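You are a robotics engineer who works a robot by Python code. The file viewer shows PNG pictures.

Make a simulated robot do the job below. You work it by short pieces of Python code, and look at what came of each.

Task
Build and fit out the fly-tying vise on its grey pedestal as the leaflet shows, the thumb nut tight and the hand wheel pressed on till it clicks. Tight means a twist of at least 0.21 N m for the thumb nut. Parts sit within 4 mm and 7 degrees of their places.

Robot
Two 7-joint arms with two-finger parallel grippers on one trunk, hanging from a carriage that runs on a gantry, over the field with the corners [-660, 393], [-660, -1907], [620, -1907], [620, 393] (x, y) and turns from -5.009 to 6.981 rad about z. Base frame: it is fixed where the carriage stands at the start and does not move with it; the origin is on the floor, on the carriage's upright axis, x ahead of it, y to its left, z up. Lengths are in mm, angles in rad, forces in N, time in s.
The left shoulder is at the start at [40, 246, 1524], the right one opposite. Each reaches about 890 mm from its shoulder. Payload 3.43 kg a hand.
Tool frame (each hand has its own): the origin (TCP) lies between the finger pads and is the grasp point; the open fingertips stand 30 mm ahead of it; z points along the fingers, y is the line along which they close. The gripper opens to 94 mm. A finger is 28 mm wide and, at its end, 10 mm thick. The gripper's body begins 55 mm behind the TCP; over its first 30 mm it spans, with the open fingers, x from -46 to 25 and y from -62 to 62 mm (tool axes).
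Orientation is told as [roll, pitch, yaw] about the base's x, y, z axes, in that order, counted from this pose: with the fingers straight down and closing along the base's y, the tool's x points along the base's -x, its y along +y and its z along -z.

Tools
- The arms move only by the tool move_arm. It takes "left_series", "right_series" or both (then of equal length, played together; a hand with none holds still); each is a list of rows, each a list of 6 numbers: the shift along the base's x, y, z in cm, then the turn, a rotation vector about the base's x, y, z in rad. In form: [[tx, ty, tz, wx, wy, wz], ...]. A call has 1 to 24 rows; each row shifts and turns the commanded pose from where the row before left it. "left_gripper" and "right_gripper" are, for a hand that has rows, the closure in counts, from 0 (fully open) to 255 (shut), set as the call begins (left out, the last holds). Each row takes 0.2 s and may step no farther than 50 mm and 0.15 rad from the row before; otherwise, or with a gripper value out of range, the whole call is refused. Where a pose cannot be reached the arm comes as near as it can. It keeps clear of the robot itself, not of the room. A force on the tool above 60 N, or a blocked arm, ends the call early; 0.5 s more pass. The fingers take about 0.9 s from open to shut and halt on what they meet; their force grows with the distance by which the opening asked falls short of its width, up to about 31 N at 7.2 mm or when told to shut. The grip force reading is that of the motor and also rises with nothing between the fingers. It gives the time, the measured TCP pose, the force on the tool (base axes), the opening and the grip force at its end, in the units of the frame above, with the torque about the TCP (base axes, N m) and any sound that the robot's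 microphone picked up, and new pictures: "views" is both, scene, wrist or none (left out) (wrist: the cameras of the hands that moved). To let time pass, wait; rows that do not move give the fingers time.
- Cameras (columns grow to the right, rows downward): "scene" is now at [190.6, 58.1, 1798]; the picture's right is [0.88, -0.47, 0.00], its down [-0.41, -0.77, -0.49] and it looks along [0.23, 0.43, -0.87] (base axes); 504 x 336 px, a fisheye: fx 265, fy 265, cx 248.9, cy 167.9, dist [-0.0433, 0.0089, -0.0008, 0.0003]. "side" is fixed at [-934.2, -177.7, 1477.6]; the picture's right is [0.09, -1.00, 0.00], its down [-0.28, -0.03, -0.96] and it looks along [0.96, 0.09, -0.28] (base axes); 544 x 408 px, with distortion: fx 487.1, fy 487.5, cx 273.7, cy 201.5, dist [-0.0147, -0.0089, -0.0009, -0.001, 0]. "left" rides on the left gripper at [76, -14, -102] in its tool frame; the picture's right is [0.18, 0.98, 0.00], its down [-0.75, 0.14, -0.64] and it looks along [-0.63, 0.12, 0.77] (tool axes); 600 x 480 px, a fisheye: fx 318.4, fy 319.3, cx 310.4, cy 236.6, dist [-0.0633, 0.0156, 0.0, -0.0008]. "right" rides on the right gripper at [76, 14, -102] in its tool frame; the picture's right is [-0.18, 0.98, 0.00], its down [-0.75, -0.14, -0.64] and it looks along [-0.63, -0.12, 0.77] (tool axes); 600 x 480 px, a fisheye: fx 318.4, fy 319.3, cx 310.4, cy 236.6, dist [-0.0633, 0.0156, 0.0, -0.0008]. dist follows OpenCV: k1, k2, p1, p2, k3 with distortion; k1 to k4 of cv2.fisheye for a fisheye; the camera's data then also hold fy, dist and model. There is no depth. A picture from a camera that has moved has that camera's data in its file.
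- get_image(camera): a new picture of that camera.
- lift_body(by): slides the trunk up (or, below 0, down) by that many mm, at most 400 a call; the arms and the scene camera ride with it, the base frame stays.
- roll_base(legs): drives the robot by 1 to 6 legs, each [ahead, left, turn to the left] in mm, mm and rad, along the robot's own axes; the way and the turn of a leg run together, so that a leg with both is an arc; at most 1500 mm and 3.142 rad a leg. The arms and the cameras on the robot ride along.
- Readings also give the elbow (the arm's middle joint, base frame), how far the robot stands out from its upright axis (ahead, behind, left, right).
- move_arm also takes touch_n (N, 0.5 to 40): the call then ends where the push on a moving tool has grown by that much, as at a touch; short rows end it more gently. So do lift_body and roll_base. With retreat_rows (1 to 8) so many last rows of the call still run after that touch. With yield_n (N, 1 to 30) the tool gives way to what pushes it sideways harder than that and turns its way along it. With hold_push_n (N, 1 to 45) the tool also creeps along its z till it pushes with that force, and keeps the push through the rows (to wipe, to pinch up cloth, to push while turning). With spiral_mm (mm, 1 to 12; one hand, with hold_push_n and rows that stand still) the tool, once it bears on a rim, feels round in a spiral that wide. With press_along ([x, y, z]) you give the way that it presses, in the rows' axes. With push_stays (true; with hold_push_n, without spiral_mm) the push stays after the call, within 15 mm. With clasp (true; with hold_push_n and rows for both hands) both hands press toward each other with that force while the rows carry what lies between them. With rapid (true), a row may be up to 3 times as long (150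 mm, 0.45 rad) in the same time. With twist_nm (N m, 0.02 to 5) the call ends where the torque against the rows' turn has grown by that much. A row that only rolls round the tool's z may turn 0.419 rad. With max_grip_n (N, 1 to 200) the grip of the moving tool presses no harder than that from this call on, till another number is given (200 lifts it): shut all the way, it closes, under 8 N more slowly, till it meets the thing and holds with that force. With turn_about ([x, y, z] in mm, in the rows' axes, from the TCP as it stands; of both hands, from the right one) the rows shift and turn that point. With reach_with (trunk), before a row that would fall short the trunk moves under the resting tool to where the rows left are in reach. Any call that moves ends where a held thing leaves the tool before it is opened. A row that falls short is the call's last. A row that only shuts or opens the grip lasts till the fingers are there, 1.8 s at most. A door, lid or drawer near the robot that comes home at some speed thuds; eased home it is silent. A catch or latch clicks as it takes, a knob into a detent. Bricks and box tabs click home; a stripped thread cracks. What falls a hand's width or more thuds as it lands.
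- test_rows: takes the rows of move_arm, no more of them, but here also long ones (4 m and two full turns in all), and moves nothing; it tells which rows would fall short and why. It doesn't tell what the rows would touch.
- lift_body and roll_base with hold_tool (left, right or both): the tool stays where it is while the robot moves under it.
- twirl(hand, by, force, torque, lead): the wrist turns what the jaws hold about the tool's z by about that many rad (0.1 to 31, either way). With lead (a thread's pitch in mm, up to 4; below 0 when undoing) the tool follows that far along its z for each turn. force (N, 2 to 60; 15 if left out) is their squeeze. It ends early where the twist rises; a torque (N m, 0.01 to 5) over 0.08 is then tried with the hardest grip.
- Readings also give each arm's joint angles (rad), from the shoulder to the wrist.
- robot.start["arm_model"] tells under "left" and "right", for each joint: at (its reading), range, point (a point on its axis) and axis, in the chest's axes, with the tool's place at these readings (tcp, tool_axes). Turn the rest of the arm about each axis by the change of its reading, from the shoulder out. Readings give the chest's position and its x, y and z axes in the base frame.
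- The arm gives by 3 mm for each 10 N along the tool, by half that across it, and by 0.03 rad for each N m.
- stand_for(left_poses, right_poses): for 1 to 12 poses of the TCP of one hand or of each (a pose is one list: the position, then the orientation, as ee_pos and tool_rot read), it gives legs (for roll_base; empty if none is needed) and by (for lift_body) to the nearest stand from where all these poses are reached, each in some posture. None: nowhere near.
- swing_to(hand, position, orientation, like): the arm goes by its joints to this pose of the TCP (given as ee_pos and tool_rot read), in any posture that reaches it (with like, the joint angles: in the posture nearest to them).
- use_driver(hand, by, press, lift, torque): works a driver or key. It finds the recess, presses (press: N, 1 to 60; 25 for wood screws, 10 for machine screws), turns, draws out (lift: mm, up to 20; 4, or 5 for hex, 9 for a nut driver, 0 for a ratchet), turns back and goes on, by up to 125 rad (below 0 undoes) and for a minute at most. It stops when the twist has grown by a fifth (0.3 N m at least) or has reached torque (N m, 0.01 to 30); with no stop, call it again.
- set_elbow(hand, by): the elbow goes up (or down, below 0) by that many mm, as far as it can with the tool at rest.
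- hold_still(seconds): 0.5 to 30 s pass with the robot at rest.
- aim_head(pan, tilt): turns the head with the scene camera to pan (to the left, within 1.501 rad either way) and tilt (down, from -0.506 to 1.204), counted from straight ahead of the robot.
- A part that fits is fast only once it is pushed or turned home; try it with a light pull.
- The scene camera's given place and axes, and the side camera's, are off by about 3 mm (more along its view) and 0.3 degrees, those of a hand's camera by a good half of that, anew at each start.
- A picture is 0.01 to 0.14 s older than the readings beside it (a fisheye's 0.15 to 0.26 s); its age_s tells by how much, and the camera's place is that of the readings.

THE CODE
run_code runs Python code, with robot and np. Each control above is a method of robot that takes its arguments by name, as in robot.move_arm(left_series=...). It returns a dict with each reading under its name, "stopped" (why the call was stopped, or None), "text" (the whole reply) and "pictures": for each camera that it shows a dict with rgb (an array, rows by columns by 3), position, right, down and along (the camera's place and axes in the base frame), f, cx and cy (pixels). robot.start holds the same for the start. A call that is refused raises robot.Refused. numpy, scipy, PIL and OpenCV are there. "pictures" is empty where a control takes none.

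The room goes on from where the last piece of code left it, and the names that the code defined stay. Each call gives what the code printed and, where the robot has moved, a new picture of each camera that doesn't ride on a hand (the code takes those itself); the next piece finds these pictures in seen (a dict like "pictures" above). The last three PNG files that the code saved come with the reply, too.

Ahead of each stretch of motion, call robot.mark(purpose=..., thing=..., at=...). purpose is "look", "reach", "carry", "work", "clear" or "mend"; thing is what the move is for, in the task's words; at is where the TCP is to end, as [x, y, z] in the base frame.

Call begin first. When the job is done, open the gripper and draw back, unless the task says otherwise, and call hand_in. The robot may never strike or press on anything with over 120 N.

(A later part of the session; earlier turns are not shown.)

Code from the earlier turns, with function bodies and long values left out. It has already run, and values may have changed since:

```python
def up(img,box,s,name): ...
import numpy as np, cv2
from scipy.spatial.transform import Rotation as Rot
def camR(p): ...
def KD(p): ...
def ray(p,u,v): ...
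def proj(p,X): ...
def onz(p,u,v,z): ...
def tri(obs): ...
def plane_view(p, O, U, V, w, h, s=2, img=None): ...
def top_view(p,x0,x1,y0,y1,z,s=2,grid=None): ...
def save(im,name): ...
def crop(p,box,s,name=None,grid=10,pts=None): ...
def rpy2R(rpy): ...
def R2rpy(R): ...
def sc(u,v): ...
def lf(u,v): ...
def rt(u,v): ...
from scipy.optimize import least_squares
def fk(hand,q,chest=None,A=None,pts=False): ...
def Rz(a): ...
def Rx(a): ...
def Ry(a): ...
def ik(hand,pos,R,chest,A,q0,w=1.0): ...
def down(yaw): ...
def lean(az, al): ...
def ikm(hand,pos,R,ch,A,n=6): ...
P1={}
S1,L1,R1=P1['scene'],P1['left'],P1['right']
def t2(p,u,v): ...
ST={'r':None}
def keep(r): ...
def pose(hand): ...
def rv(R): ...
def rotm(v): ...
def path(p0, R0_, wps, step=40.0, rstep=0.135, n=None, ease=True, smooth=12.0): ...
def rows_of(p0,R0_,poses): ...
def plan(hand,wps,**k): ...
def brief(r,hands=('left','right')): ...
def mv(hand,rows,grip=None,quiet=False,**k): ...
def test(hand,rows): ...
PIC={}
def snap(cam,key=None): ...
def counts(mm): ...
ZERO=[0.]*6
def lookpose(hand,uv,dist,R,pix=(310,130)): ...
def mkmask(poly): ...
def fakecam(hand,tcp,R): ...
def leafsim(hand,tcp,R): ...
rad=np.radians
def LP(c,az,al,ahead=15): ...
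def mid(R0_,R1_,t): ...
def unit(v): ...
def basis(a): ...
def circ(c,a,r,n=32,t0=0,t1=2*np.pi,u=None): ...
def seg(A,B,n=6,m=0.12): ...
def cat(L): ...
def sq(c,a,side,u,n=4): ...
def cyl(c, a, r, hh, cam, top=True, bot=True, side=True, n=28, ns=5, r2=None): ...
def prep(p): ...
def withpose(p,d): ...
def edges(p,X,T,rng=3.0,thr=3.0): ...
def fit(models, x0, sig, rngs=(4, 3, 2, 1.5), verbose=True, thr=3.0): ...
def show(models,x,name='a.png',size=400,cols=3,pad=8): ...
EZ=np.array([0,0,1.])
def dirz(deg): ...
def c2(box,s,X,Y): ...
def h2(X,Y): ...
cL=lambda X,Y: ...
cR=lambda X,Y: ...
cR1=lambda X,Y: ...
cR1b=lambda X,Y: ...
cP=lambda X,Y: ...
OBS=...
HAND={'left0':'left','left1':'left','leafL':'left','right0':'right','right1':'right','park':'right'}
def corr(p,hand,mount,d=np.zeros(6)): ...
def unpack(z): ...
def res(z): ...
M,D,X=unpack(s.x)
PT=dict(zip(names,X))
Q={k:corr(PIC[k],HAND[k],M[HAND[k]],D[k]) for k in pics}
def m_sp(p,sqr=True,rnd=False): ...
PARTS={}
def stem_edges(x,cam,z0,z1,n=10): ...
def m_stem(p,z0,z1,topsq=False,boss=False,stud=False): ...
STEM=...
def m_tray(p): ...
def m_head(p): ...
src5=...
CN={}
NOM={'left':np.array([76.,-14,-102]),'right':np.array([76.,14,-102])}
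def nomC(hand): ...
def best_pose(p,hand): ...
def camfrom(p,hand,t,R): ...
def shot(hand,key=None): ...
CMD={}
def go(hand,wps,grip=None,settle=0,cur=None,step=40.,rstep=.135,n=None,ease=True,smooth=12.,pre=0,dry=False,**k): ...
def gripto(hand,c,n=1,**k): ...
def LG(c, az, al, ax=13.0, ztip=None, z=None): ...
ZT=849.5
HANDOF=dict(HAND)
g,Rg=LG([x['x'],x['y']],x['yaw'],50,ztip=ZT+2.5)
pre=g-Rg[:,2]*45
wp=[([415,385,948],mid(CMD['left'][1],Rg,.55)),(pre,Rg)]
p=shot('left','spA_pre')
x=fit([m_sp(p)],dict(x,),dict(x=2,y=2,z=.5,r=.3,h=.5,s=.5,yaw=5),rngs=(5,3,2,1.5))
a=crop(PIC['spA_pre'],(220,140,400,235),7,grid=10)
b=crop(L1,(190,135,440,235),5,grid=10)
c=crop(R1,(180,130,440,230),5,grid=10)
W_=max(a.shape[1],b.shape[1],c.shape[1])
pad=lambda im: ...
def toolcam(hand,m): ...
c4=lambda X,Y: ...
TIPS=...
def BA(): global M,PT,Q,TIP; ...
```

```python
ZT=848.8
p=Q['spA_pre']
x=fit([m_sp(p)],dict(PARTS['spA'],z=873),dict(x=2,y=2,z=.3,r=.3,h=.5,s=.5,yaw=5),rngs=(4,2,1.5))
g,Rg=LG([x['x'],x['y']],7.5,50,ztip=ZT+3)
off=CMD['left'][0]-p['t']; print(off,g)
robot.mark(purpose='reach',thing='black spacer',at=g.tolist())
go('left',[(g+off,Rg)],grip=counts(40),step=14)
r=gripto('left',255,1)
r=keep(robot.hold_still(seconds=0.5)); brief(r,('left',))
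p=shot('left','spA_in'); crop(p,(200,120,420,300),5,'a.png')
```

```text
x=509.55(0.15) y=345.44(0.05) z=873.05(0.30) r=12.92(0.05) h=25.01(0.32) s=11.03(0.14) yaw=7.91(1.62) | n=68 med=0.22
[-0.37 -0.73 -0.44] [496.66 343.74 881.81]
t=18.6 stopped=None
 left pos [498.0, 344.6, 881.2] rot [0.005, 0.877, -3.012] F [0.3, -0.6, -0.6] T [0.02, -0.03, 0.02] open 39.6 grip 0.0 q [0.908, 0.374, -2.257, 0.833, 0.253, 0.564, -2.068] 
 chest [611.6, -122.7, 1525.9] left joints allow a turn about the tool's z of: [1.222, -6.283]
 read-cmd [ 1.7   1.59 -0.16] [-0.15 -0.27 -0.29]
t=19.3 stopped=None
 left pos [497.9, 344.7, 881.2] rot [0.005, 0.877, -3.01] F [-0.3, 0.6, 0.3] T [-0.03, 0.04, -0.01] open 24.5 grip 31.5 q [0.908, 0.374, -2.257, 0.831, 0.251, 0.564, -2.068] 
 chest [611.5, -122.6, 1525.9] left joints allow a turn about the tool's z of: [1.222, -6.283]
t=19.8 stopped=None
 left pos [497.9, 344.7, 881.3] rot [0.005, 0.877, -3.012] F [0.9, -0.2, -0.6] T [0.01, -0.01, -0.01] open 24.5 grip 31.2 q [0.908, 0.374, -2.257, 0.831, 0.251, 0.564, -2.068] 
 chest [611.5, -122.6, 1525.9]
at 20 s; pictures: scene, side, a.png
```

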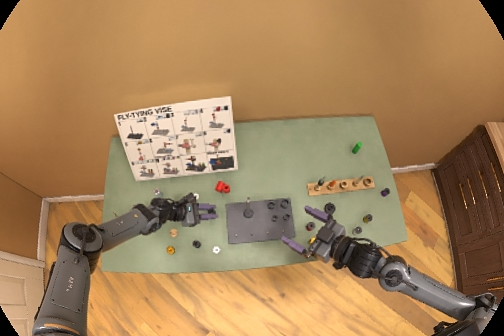

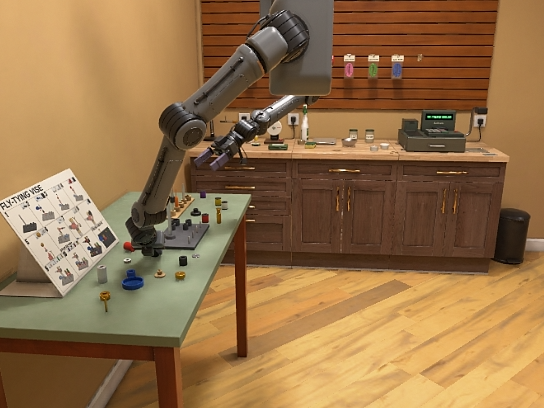

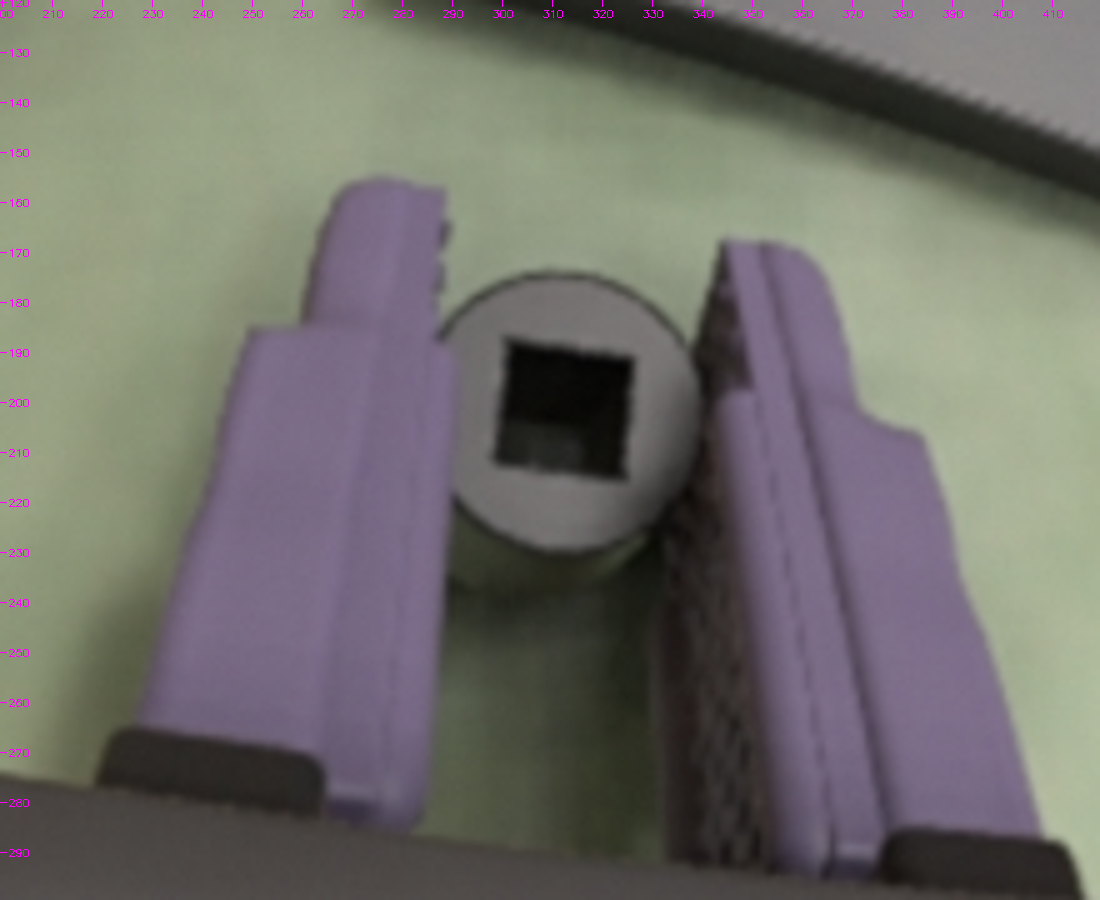

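```python
def fingermask(p,d=2):
    im=cv2.GaussianBlur(p['rgb'],(0,0),1).astype(int)
    m=(im[...,2]>im[...,1]*1.13+3)&(im[...,0]>im[...,1]*1.04)&(im[...,0]<im[...,2]*1.15)
    m=cv2.morphologyEx(m.astype(np.uint8),cv2.MORPH_OPEN,np.ones((3,3),np.uint8))
    p['mask']=1-cv2.dilate(m,np.ones((2*d+1,2*d+1),np.uint8)); return p
def m_top(p,bot=False):
    def f(x):
        c=np.array([x['x'],x['y'],x['z']]); L=[cyl(c,EZ,x['r'],x['h'],p['position'],bot=bot,side=False,n=40),sq(c,EZ,x['s'],dirz(x['yaw']),6)]
        return (p,*cat(L))
    return f
fingermask(p)
x=fit([m_top(p)],x,dict(x=2,y=2,z=.3,r=.3,s=.5,yaw=5),rngs=(4,2,1.5))
show([m_top(p)],x,'a.png',size=500)
def inhand(p,c,yaw):
    return p['R'].T@(np.array(c,float)-p['t']),p['R'].T@Rz(rad(yaw))
HELD=inhand(p,[x['x'],x['y'],x['z']-24.5],x['yaw']); print(HELD[0],p['t'])
def place_pose(held,c,yaw):
    R=Rz(rad(yaw))@held[1].T; return np.array(c,float)-R@held[0],R
SX,SY=640.0,332.2
t1,R1_=place_pose(HELD,[SX,SY,1053],0); print(t1,R2rpy(R1_))
c0=CMD['left'][0]; off=c0-p['t']; print(off)
wp=[(c0+[0,0,40],CMD['left'][1]),([560,338,1075],R1_),(t1+[-25,0,12],R1_),(t1+off*.7,R1_,20)]
go('left',wp,dry=True,settle=2)
robot.mark(purpose='carry',thing='black spacer',at=place_pose(HELD,[SX,SY,872],0)[0].tolist())
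go('left',wp,settle=2)
pl=fingermask(shot('left','spA_hov')); pr=shot('right','spA_hovR')
crop(pl,(200,120,420,300),5,'b.png'); crop(pr,(270,70,400,190),8,'c.png')
```

```text
x=510.51(0.10) y=346.73(0.05) z=873.01(0.30) r=12.28(0.05) s=11.50(0.08) yaw=8.27(1.01) | n=55 med=0.14
[-17.64   0.13  30.66] [498.31 345.41 881.68]
[ 627.74  332.64 1086.18] [0.   0.88 3.13]
[-2.01 -2.4  -0.32]
left 11 rows: every row is in reach
t=22.2 stopped=None
 left pos [628.9, 332.9, 1085.4] rot [-0.002, 0.876, 3.126] F [1.0, 0.7, -0.9] T [-0.01, -0.03, 0.0] open 24.5 grip 30.8 q [1.321, 0.49, -2.091, 1.569, -0.178, 0.241, -2.089] 
 chest [611.7, -121.7, 1525.7] left joints allow a turn about the tool's z of: [1.222, -5.934]
 read-cmd [ 2.57  1.94 -0.55] [0.26 0.01 0.14]
at 22 s; pictures: scene, side, a.png, b.png, c.png
```

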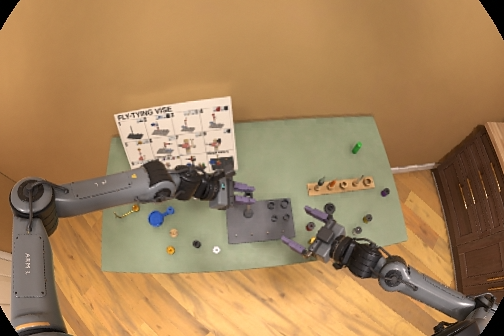

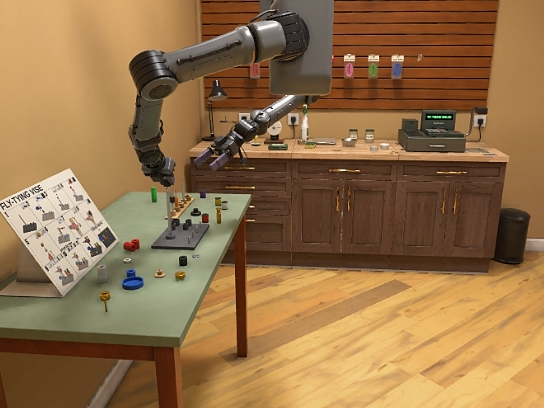

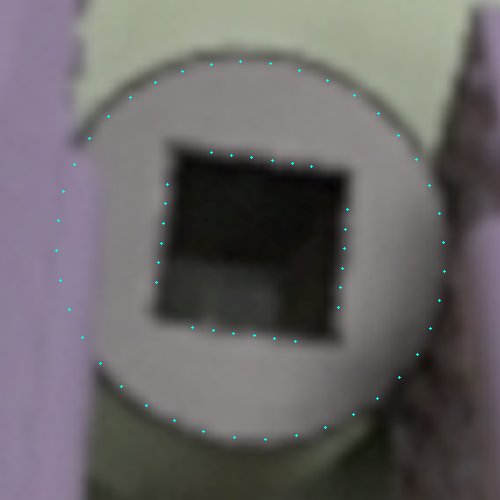

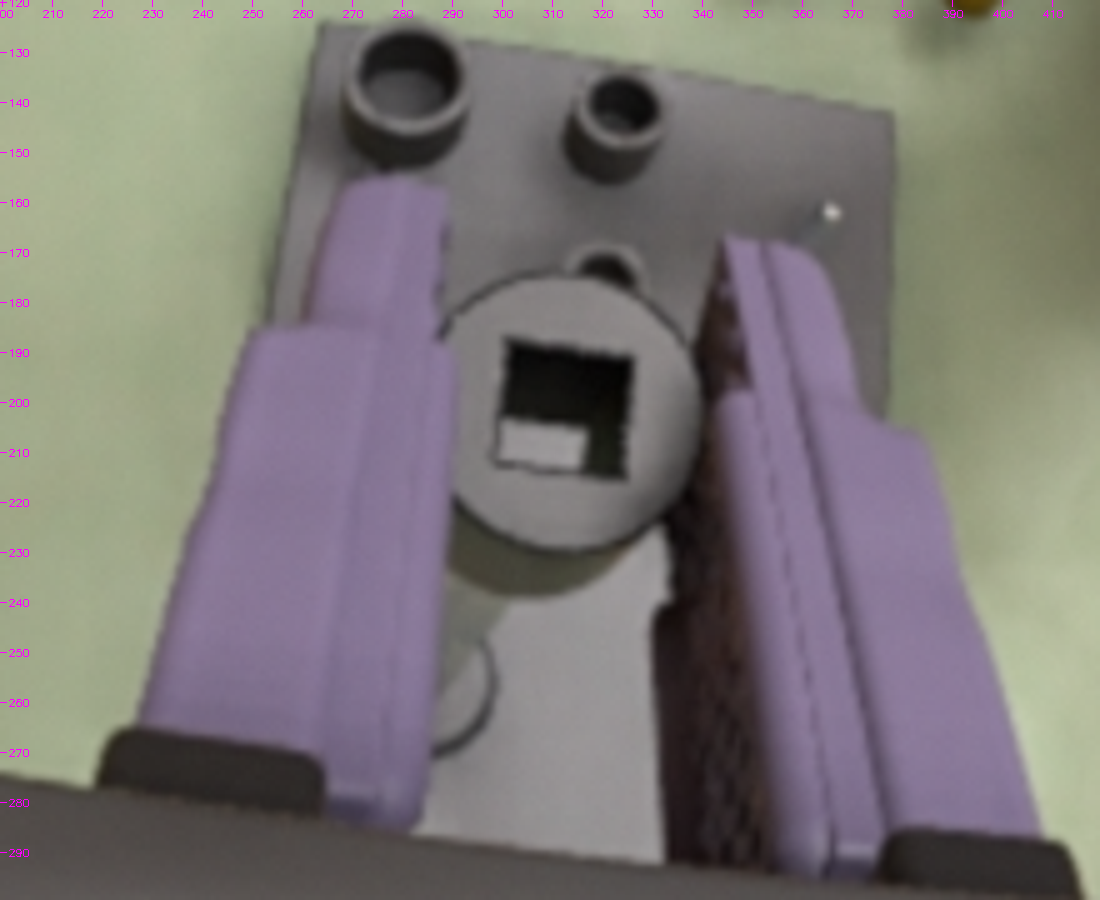

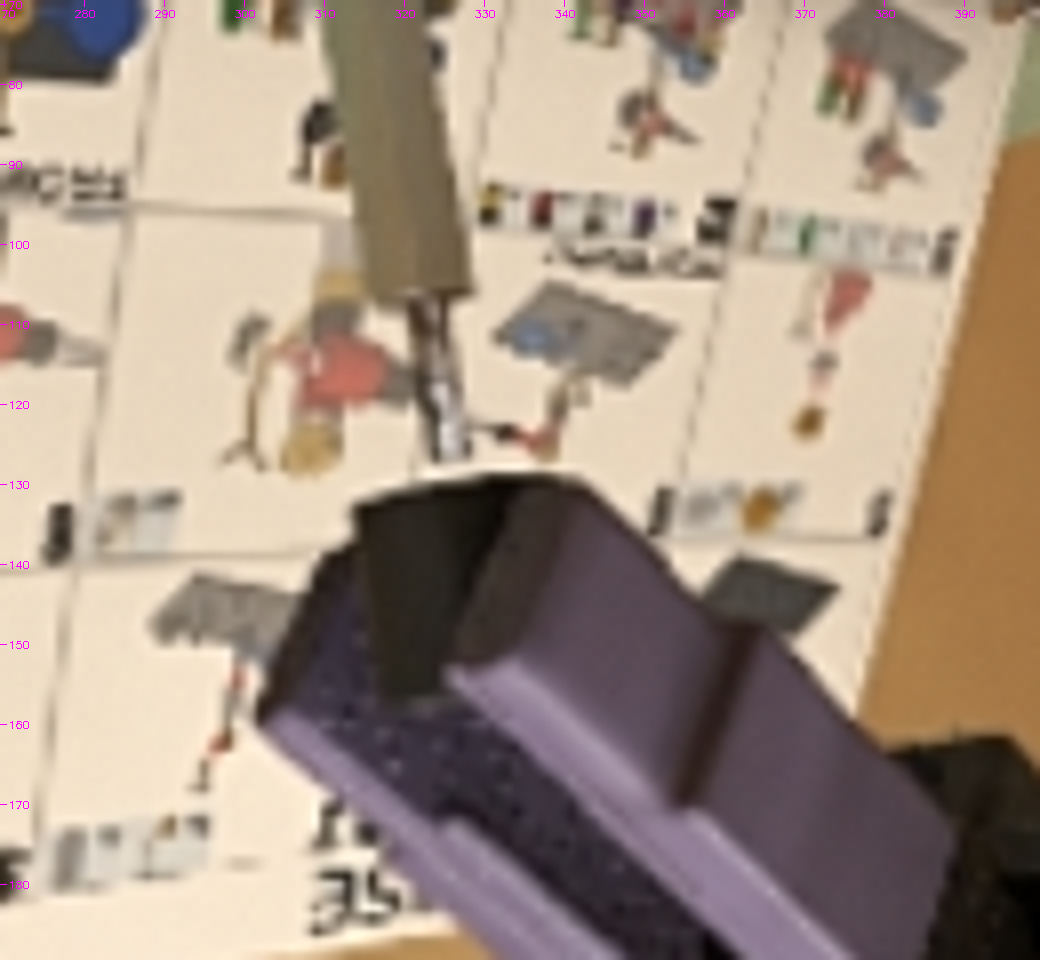

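```python
src6=r'''
SOCK={'FL':(90,-30),'FR':(135,-30),'BL':(85,20),'BR':(135,20)}
PINS=[(-50,-80),(5,-80),(60,-80),(115,-80)]
def pedX(x,u,v,z):
    e=dirz(x['syaw']); return np.array([x['sx'],x['sy'],0.])+e*u+np.cross(EZ,e)*v+EZ*z
def ped_curves(x,cam,stem=(880,1020),boss=True,socks=SOCK,pins=(0,1,2,3),plate=True):
    L=[]
    if plate:
        K=[pedX(x,x['u0'],x['v0'],x['zp']),pedX(x,x['u1'],x['v0'],x['zp']),pedX(x,x['u1'],x['v1'],x['zp']),pedX(x,x['u0'],x['v1'],x['zp'])]
        L+=[seg(K[i],K[(i+1)%4],22,0.03) for i in range(4)]
    for k in socks:
        c=pedX(x,SOCK[k][0]+x.get(k+'u',0),SOCK[k][1]+x.get(k+'v',0),x['zk'])
        L+=[cyl(c,EZ,x[k+'r'],x['zk']-x['zp'],cam,n=16,ns=3),circ(c,EZ,x[k+'i'],16)]
    if boss: L.append(cyl(pedX(x,0,0,x['zb']),EZ,x['rb'],x['zb']-x['zp'],cam,side=False,r2=x['rb2']))
    if stem: L.append(stem_edges(x,cam,*stem))
    return cat(L)
def posed(p,x,k):
    return withpose(p,np.array([x[k+n] for n in ('x','y','z')]+[np.radians(x[k+n]) for n in ('a','b','c')]))
def posepar(k,st=1.0,sr=0.08): return {k+n:0. for n in 'xyzabc'},{**{k+n:st for n in 'xyz'},**{k+n:sr for n in 'abc'}}
def m_ped(p,k,**kw):
    def f(x):
        q=posed(p,x,k); return (q,*ped_curves(x,p['position'],**kw))
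    return f
def polymask(p,polys,keepm=True):
    m=p['mask'].copy() if (keepm and p.get('mask') is not None) else np.ones(p['rgb'].shape[:2],np.uint8)
    for poly in polys: cv2.fillPoly(m,[np.array(poly,np.int32)],0)
    q=dict(p); q['mask']=m; return q
BODY={'left':[(70,480),(85,300),(100,240),(145,255),(420,290),(505,285),(540,480)],'right':[(75,480),(105,285),(210,288),(480,235),(535,235),(565,480)]}
def hull_mask(p,X,d=3):
    hl=cv2.convexHull(proj(p,X).astype(np.int32)); m=np.zeros(p['rgb'].shape[:2],np.uint8); cv2.fillPoly(m,[hl],1)
    q=dict(p); q['mask']=(p['mask'] if p.get('mask') is not None else 1)*(1-cv2.dilate(m,np.ones((2*d+1,2*d+1),np.uint8))); return q
def boxpts(lo,hi): return np.array([[a,b,c] for a in (lo[0],hi[0]) for b in (lo[1],hi[1]) for c in (lo[2],hi[2])],float)
def handmask(p,hand,op):
    q=polymask(p,[BODY[hand]],False)
    for s in (-1,1):
        q=hull_mask(q,p['t']+boxpts([-14,s*op/2,12],[14,s*(op/2+10),30])@p['R'].T,2)
        q=hull_mask(q,p['t']+boxpts([-15,s*(op/2-1),-45],[15,s*(op/2+15),13])@p['R'].T,2)
    return q
def cylpts(c,a,r,hh): return np.vstack([circ(c,a,r,16)[0],circ(np.asarray(c)-unit(a)*hh,a,r,16)[0]])
'''
open('lib6.py','w').write(src6); exec(src6)
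PED=dict(STEM,sx=640.2,sy=332.3,syaw=0,zp=861,zb=871,u0=-80,u1=160,v0=-105,v1=45,zk=881.3,FLr=10,FLi=7,FRr=11,FRi=8,BLr=12.5,BLi=9.5,BRr=14,BRi=11)
sig=dict(sx=1,sy=1,syaw=.5,a=.3,zp=1,zb=1.5,rb=.5,rb2=.5,u0=1,u1=2,v0=2,v1=1,zk=1,**{k+n:1 for k in SOCK for n in 'riuv'})
PED.update({k+n:0. for k in SOCK for n in 'uv'})
ctop=pl['t']+pl['R']@HELD[0]+EZ*24.5
plm=hull_mask(handmask(pl,'left',24.5),cylpts(ctop,EZ,13,25))
VW={'A':handmask(Q['right0'],'right',94),'B':handmask(Q['right1'],'right',94),'C':handmask(Q['left1'],'left',94),'D':handmask(Q['spA_pre'],'left',52),'E':plm,'F':handmask(Q['left0'],'left',94)}
x0=dict(PED)
for k in VW:
    a,b=posepar(k,.6,.06); x0.update(a); sig.update(b)
ms=[m_ped(VW[k],k) for k in VW]
xx=fit(ms,x0,sig,rngs=(3,2,1.5))
show(ms,xx,'a.png',size=520)
```

```text
sx=640.23(0.36) sy=332.30(0.30) a=9.41(0.12) syaw=0.11(0.06) zb=871.34(0.43) zp=861.52(0.42) rb=14.65(0.08) rb2=17.55(0.11) u0=-79.77(0.16) u1=159.65(0.26) v0=-104.72(0.20) v1=44.65(0.15) zk=882.69(0.42) FLr=9.78(0.11) FLi=6.58(0.13) FRr=11.27(0.10) FRi=7.99(0.10) BLr=12.65(0.12) BLi=9.69(0.13) BRr=15.31(0.10) BRi=12.03(0.10) FLu=0.24(0.19) FLv=-0.18(0.16) FRu=0.40(0.23) FRv=-0.28(0.17) BLu=0.26(0.20) BLv=-0.18(0.16) BRu=0.45(0.23) BRv=-0.22(0.17) Ax=-0.12(0.40) Ay=0.04(0.46) Az=0.59(0.46) Aa=0.04(0.05) Ab=-0.01(0.04) Ac=-0.00(0.05) Bx=0.30(0.40) By=0.01(0.36) Bz=-0.65(0.41) Ba=0.02(0.04) Bb=0.01(0.05) Bc=0.01(0.05) Cx=-0.18(0.47) Cy=-0.35(0.47) Cz=0.53(0.51) Ca=-0.04(0.05) Cb=-0.07(0.04) Cc=-0.01(0.04) Dx=0.25(0.35) Dy=-0.10(0.36) Dz=-0.12(0.39) Da=-0.04(0.05) Db=-0.01(0.05) Dc=0.02(0.05) Ex=-0.22(0.40) Ey=-0.07(0.38) Ez=-0.78(0.43) Ea=-0.01(0.05) Eb=0.04(0.05) Ec=-0.01(0.05) Fx=-0.04(0.51) Fy=0.48(0.46) Fz=-0.31(0.54) Fa=0.05(0.05) Fb=0.04(0.05) Fc=0.02(0.05) | n=1219 med=0.21
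at 22 s; pictures: a.png
```

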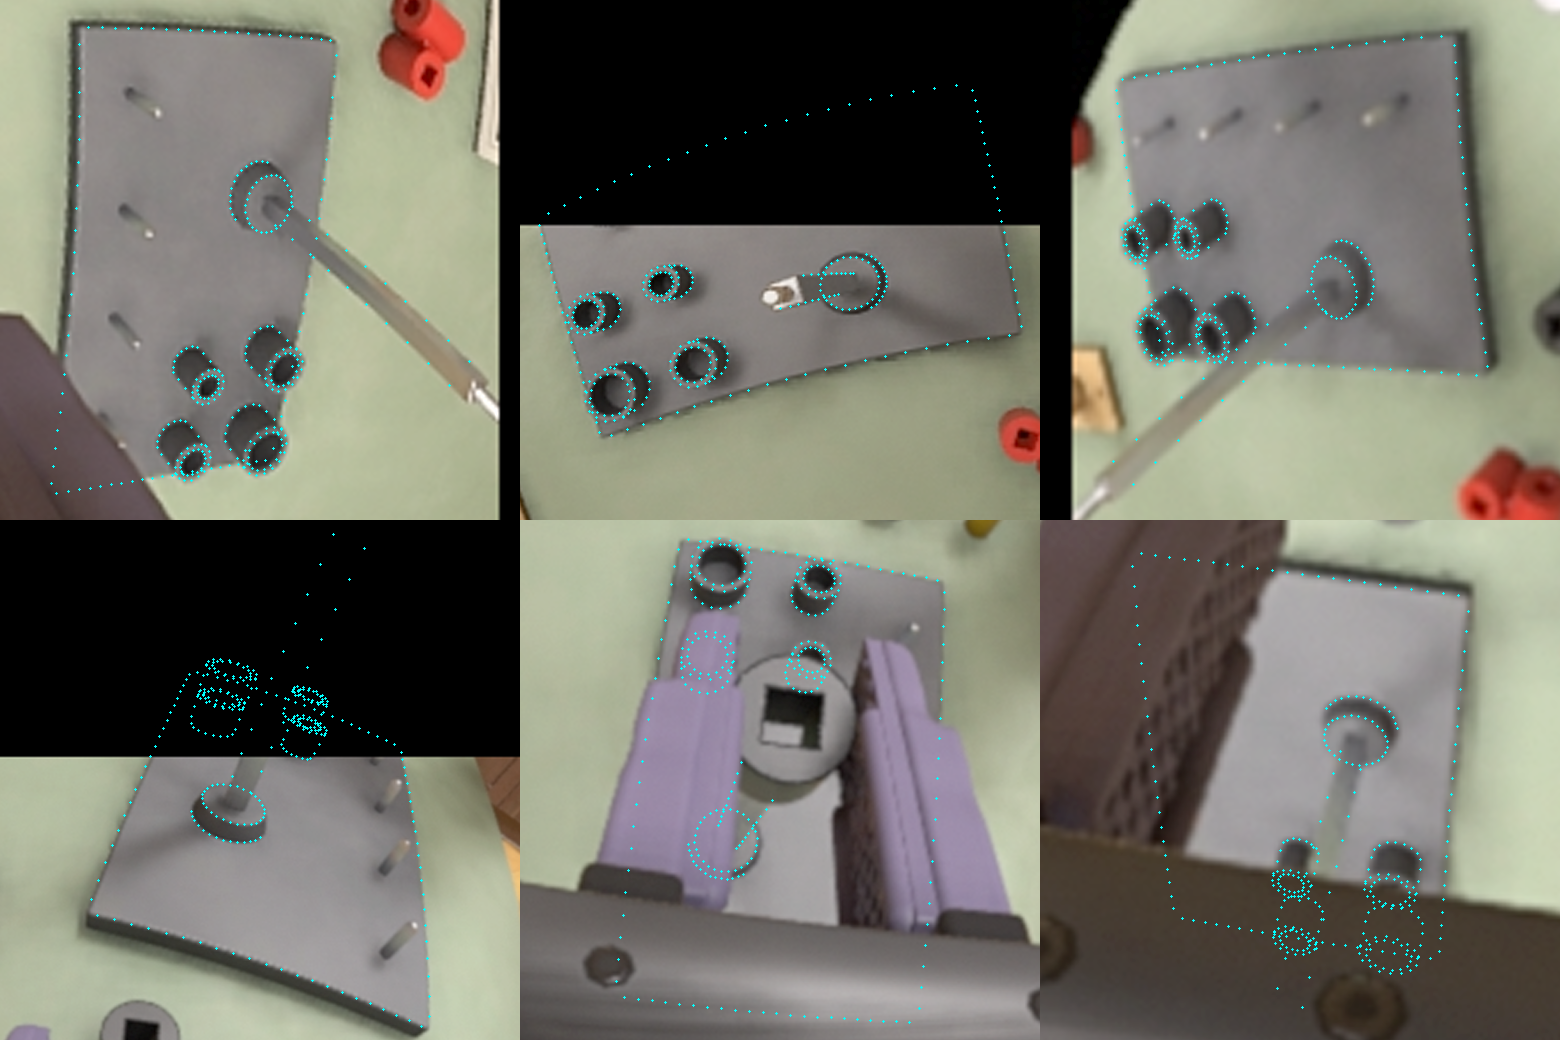

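```python
PED={k:xx[k] for k in PED}; PED['zs']=1026.8; PED['zt']=1047.8
SX,SY=PED['sx'],PED['sy']
def locate(p,hand,pm,showit=None,**kw):
    a,b=posepar('E',.8,.07); m=m_ped(pm,'E',**kw)
    x=fit([m],{**PED,**a},b,rngs=(3,2,1.5))
    if showit: show([m],x,showit,size=600)
    q=posed(p,x,'E'); dR=rotm(np.radians([x['Ea'],x['Eb'],x['Ec']]))
    q['R']=dR@p['R']; q['t']=q['position']+dR@(p['t']-p['position']); return q
ql=locate(pl,'left',plm)
c=ql['t']+ql['R']@HELD[0]; Rh=ql['R']@HELD[1]
print('bottom centre',c,'offset',c[:2]-[SX,SY],'rot',np.degrees(rv(Rh)))
# right camera: locate against the stem, then the spacer's outline
def m_stemR(p):
    def f(x):
        q=posed(p,x,'E'); return (q,*cat([stem_edges(x,p['position'],930,1024,24),seg(pedX(x,x['u0'],x['v1'],x['zp']),pedX(x,x['u0']+25,x['v1'],x['zp']),4),seg(pedX(x,x['u0'],x['v1'],x['zp']),pedX(x,x['u0'],x['v1']-25,x['zp']),4)]))
    return f
a,b=posepar('E',.7,.05); xr=fit([m_stemR(pr)],{**PED,**a},b,rngs=(2,1.5)); qr=posed(pr,xr,'E'); PARKCAM=qr
X,T=cyl(c,-EZ,12.8,24.5,qr['position'],top=True,bot=False,ns=8)
X2=cat([stem_edges(PED,qr['position'],980,1026.8,12),circ([SX,SY,PED['zt']],EZ,2.5,8)])[0]
crop(qr,(290,85,360,165),12,'a.png',pts=proj(qr,np.vstack([X,X2])))
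```

```text
Ex=-0.20(0.37) Ey=-0.08(0.34) Ez=-0.94(0.42) Ea=-0.01(0.06) Eb=0.03(0.06) Ec=-0.01(0.05) | n=142 med=0.18
bottom centre [ 641.26  331.61 1051.12] offset [ 1.03 -0.69] rot [0.18 0.04 0.1 ]
Ex=0.17(0.48) Ey=0.02(0.49) Ez=-0.00(0.50) Ea=-0.00(0.05) Eb=0.00(0.05) Ec=0.00(0.05) | n=53 med=0.18
at 22 s; pictures: a.png
```

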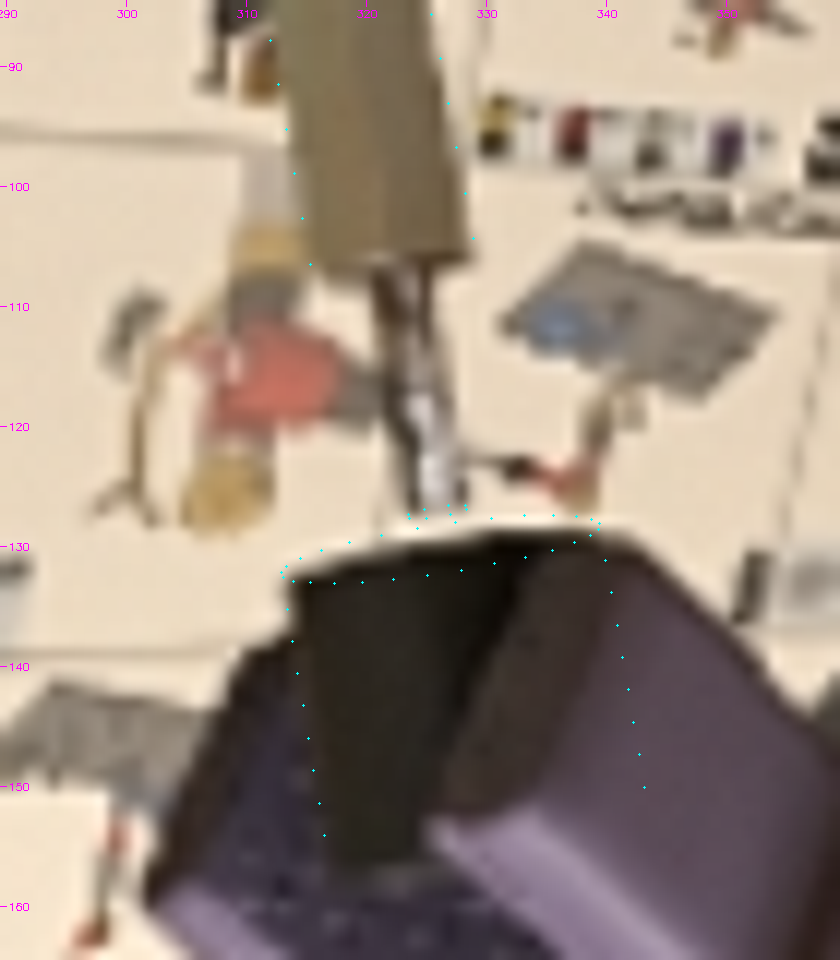

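```python
c0,Rc=CMD['left']
d=np.array([-1.0,0.6,0])
r=go('left',[(c0+d+[0,0,-5],Rc),(c0+d+[0,0,-40],Rc)],step=5,ease=False,smooth=0,touch_n=3,settle=2)
pl=shot('left'); pr=shot('right')
save(np.hstack([crop(pl,(260,150,370,270),6),crop(pr,(280,60,390,180),6)]),'a.png')
```

```text
t=24.3 stopped=stopped in row 8 (left hand): the force on the tool changed by as much as was asked; the commanded pose now lies on the row's line, as far along as the tool got
 left pos [626.8, 332.8, 1059.2] rot [-0.002, 0.878, 3.126] F [1.0, 0.0, 0.8] T [0.04, -0.03, 0.02] open 24.5 grip 30.7 q [1.267, 0.463, -2.098, 1.496, -0.152, 0.264, -2.119] 
 chest [611.9, -121.7, 1525.7] left joints allow a turn about the tool's z of: [1.222, -6.109] stopped in row 8 (left hand): the force on the tool changed by as much as was asked; the commanded pose now lies on the row's line, as far along as the tool got
at 24 s; pictures: scene, side, a.png
```

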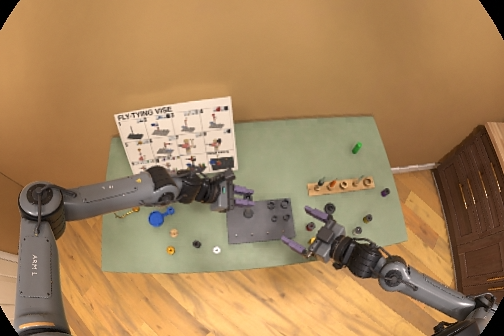

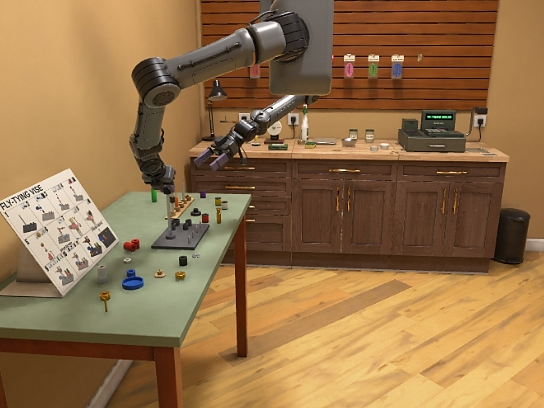

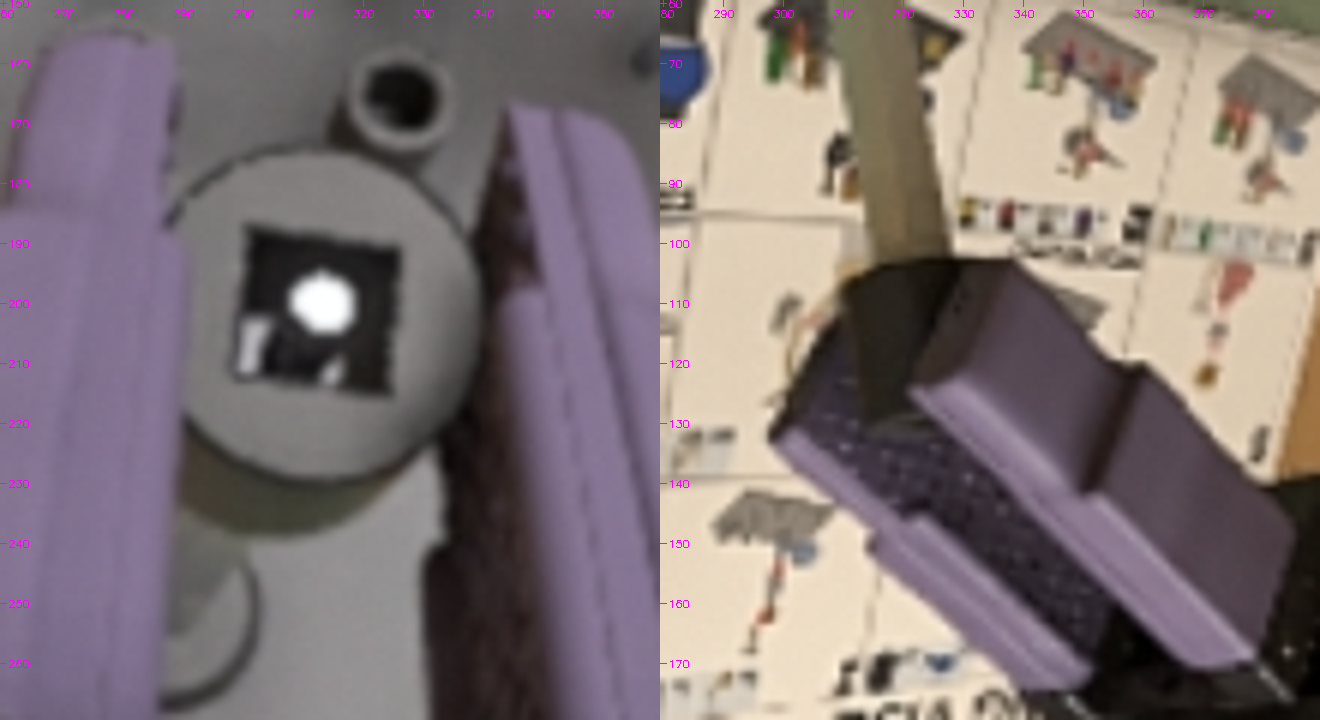

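```python
def stud_offset(p,held,hh,r=12.3,s=11.5,name='a.png',zs=None,dz=None):
    c=p['t']+p['R']@held[0]+EZ*hh; yw=np.degrees(rv(p['R']@held[1]))[2]
    fingermask(p)
    x=fit([m_top(p)],dict(x=c[0],y=c[1],z=c[2],r=r,h=hh,s=s,yaw=yw),dict(x=2,y=2,r=.3,s=.4,yaw=5),rngs=(3,2,1.5))
    zs=PED['zt'] if dz is None else c[2]+dz
    m=lambda y:(p,*circ([y['x'],y['y'],zs],EZ,y['r'],20))
    y=fit([m],dict(x=SX,y=SY,r=2.3),dict(x=2,y=2,r=.3),rngs=(3,2,1.5))
    show([lambda _:(p,*cat([m_top(p)(x)[1:],m(y)[1:]]))],None,name,size=600)
    print('top z',c[2],'stud minus hole',y['x']-x['x'],y['y']-x['y'],'yaw',x['yaw'])
    return np.array([y['x']-x['x'],y['y']-x['y'],0]),x
d,x=stud_offset(pl,HELD,24.5)
```

```text
x=639.22(0.04) y=332.71(0.05) r=12.36(0.04) s=11.61(0.08) yaw=-1.15(1.09) | n=55 med=0.13
x=640.40(0.06) y=332.09(0.07) r=2.26(0.05) | n=20 med=0.13
top z 1049.5627426592785 stud minus hole 1.1873146616808299 -0.6197837031800191 yaw -1.151995709688113
at 24 s; pictures: a.png
```

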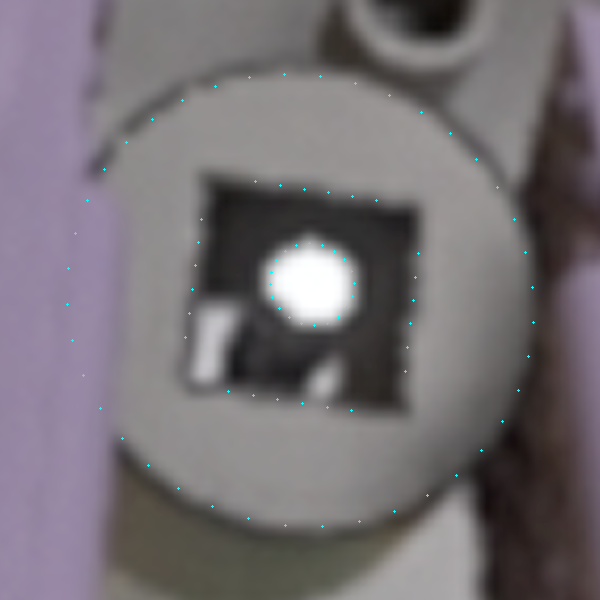

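```python
def rel(hand,steps,grip=None,**k):
    rows=[[s[0]/10,s[1]/10,s[2]/10]+list(s[3:] if len(s)>3 else [0,0,0]) for s in steps]
    rows=[[float(a) for a in w] for w in rows]
    r=mv(hand,rows,grip,**k); CMD[hand]=pose(hand); return r
r=rel('left',[(1.5,-0.7,0.5,0,0,rad(1.0)),(0,0,-2),(0,0,-4),(0,0,-5),(0,0,-5),(0,0,0),(0,0,0)],touch_n=3)
pl=shot('left'); pr=shot('right')
save(np.hstack([crop(pl,(260,150,370,270),6),crop(pr,(280,60,390,180),6)]),'a.png')
```

```text
t=26.1 stopped=stopped in row 6 (left hand): the force on the tool changed by as much as was asked; the commanded pose now lies on the row's line, as far along as the tool got
 left pos [627.8, 332.8, 1046.4] rot [0.0, 0.878, -3.143] F [-0.3, -0.1, -0.8] T [-0.02, -0.01, -0.02] open 24.5 grip 30.8 q [1.239, 0.452, -2.096, 1.47, -0.136, 0.253, -2.124] 
 chest [611.8, -121.7, 1525.7] left joints allow a turn about the tool's z of: [1.222, -6.109] stopped in row 6 (left hand): the force on the tool changed by as much as was asked; the commanded pose now lies on the row's line, as far along as the tool got
at 26 s; pictures: scene, side, a.png
```

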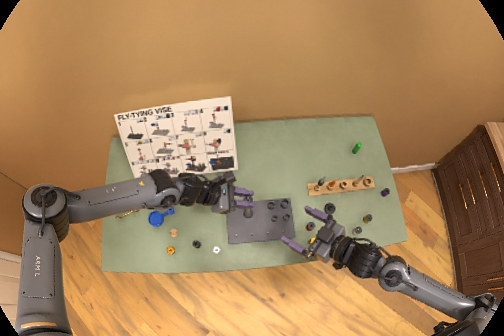

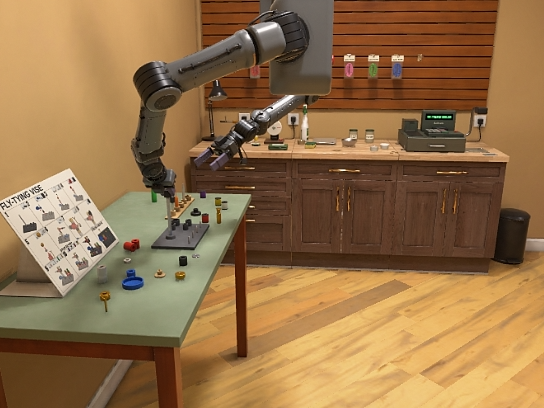

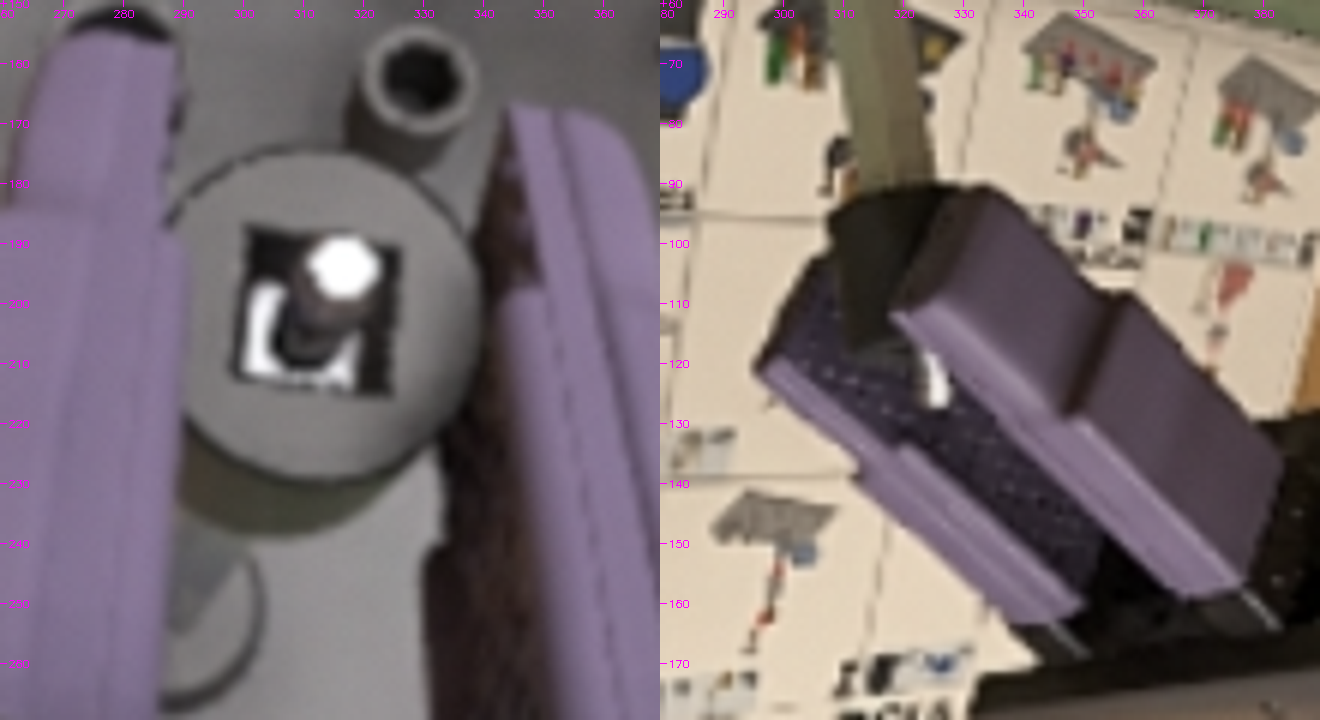

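```python
r=rel('left',[(0,0,-7.3)]*20,touch_n=9,yield_n=2)
print(r['text'][-400:])
pl=shot('left'); crop(pl,(150,0,480,300),3,'a.png',grid=50)
```

```text
t=32.5 stopped=stopped in row 20 (left hand): the force on the tool changed by as much as was asked; the commanded pose now lies on the row's line, as far along as the tool got
 left pos [629.0, 332.6, 905.2] rot [0.001, 0.881, 3.141] F [-0.1, 0.2, 0.9] T [0.03, 0.02, 0.01] open 24.4 grip 30.8 q [0.927, 0.208, -2.115, 0.876, -0.007, 0.483, -2.22] 
 chest [611.8, -121.7, 1525.6] left joints allow a turn about the tool's z of: [1.222, -6.283] stopped in row 20 (left hand): the force on the tool changed by as much as was asked; the commanded pose now lies on the row's line, as far along as the tool got
02.0]
robot x, y, heading: [612.2, -119.8, 1.578]
stands out: [510.0, 94.0, 374.0, 611.0]
chest position: [611.8, -121.7, 1525.6]
chest axes: [[-0.005, 1.0, 0.0], [-1.0, -0.005, 0.0001], [0.0001, 0.0, 1.0]]
head pan, tilt: [-0.099, 1.148]
stopped in row 20 (left hand): the force on the tool changed by as much as was asked; the commanded pose now lies on the row's line, as far along as the tool got
at 32 s; pictures: scene, side, a.png
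```

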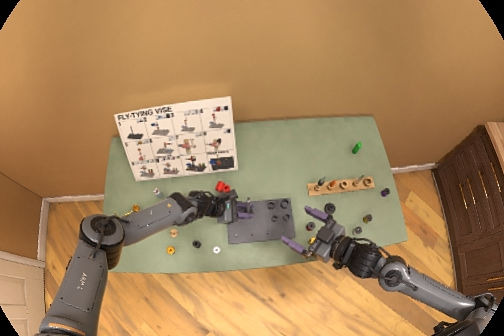

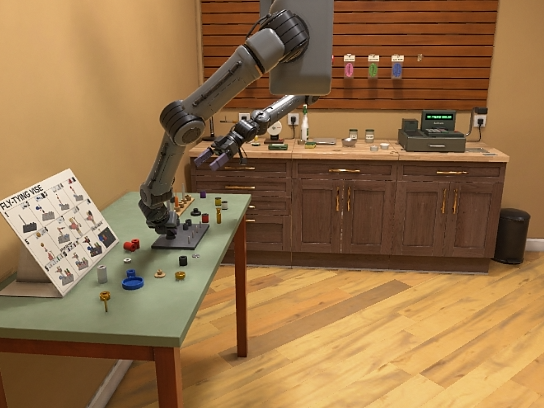

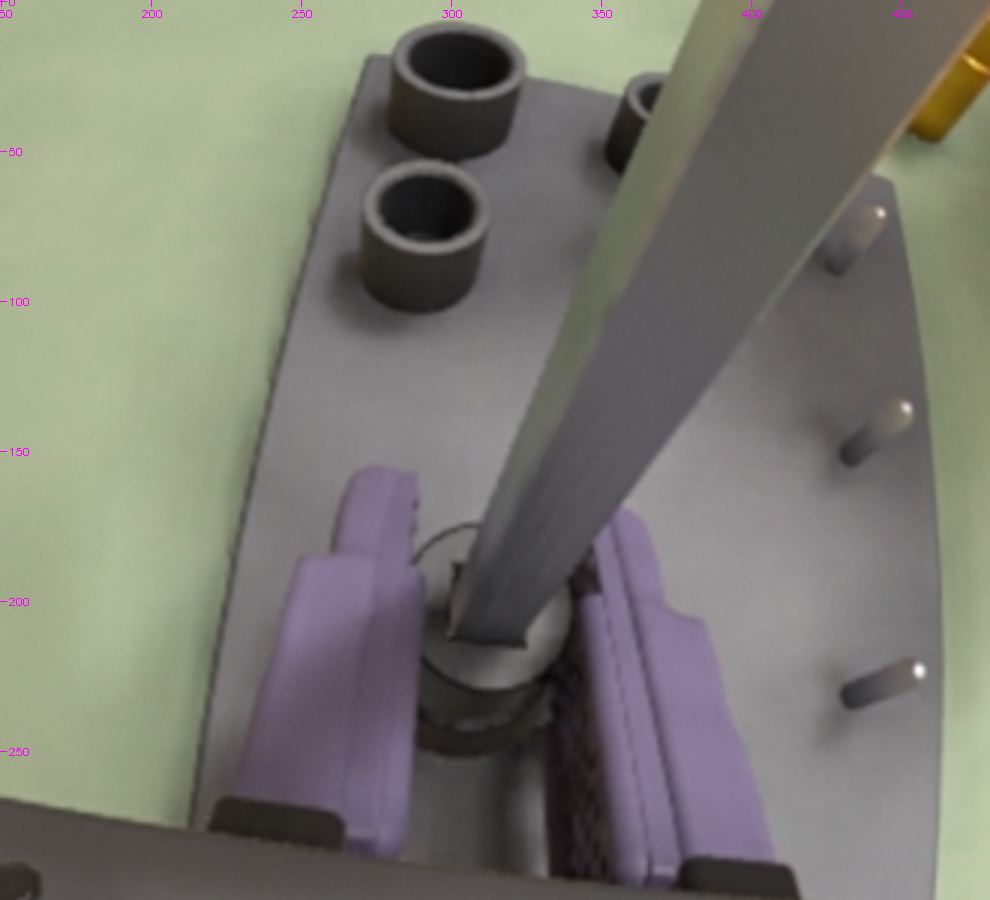

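```python
c0,Rc=CMD['left']
g,Rg=LG(PT['tray'],25.5,50,ztip=ZT+2.5); pre=g+[4,0,30]
robot.mark(purpose='clear',thing='black spacer',at=(c0+[-45,0,25]).tolist())
gripto('left',counts(44),1,quiet=True); print(ST['r']['left_opening'],ST['r']['clock'])
robot.mark(purpose='reach',thing='blue tray',at=g.tolist())
wp=[(c0+[-45,0,22],Rc,25),([390,355,930],Rg),(pre,Rg,25)]
go('left',wp,settle=2)
p=shot('left','tray_pre'); pm=handmask(p,'left',44)
x=fit([m_tray(pm)],dict(PARTS['tray'],x=PT['tray'][0],y=PT['tray'][1],z=864.9),dict(x=2,y=2,z=.3,r=.3,s=.5,yaw=.3),rngs=(5,3,2,1.5))
show([m_tray(pm)],x,'a.png',size=700); crop(p,(0,0,600,480),2,'b.png',grid=50)
```

```text
43.4 33.2
t=35.9 stopped=None
 left pos [342.8, 363.6, 911.8] rot [-0.004, 0.872, -2.7] F [0.1, -0.8, 0.4] T [0.01, 0.0, -0.01] open 43.4 grip 0.2 q [0.859, 0.735, -2.002, 1.018, 0.176, 0.515, -2.135] 
 chest [611.8, -121.7, 1525.7] left joints allow a turn about the tool's z of: [1.222, -6.283]
 read-cmd [-1.72  1.47  0.49] [ 0.12  0.1  -0.02]
x=351.44(0.09) y=368.19(0.05) z=864.92(0.30) r=12.77(0.05) s=11.03(0.13) yaw=205.51(0.30) | n=64 med=0.19
at 36 s; pictures: scene, side, a.png, b.png
```

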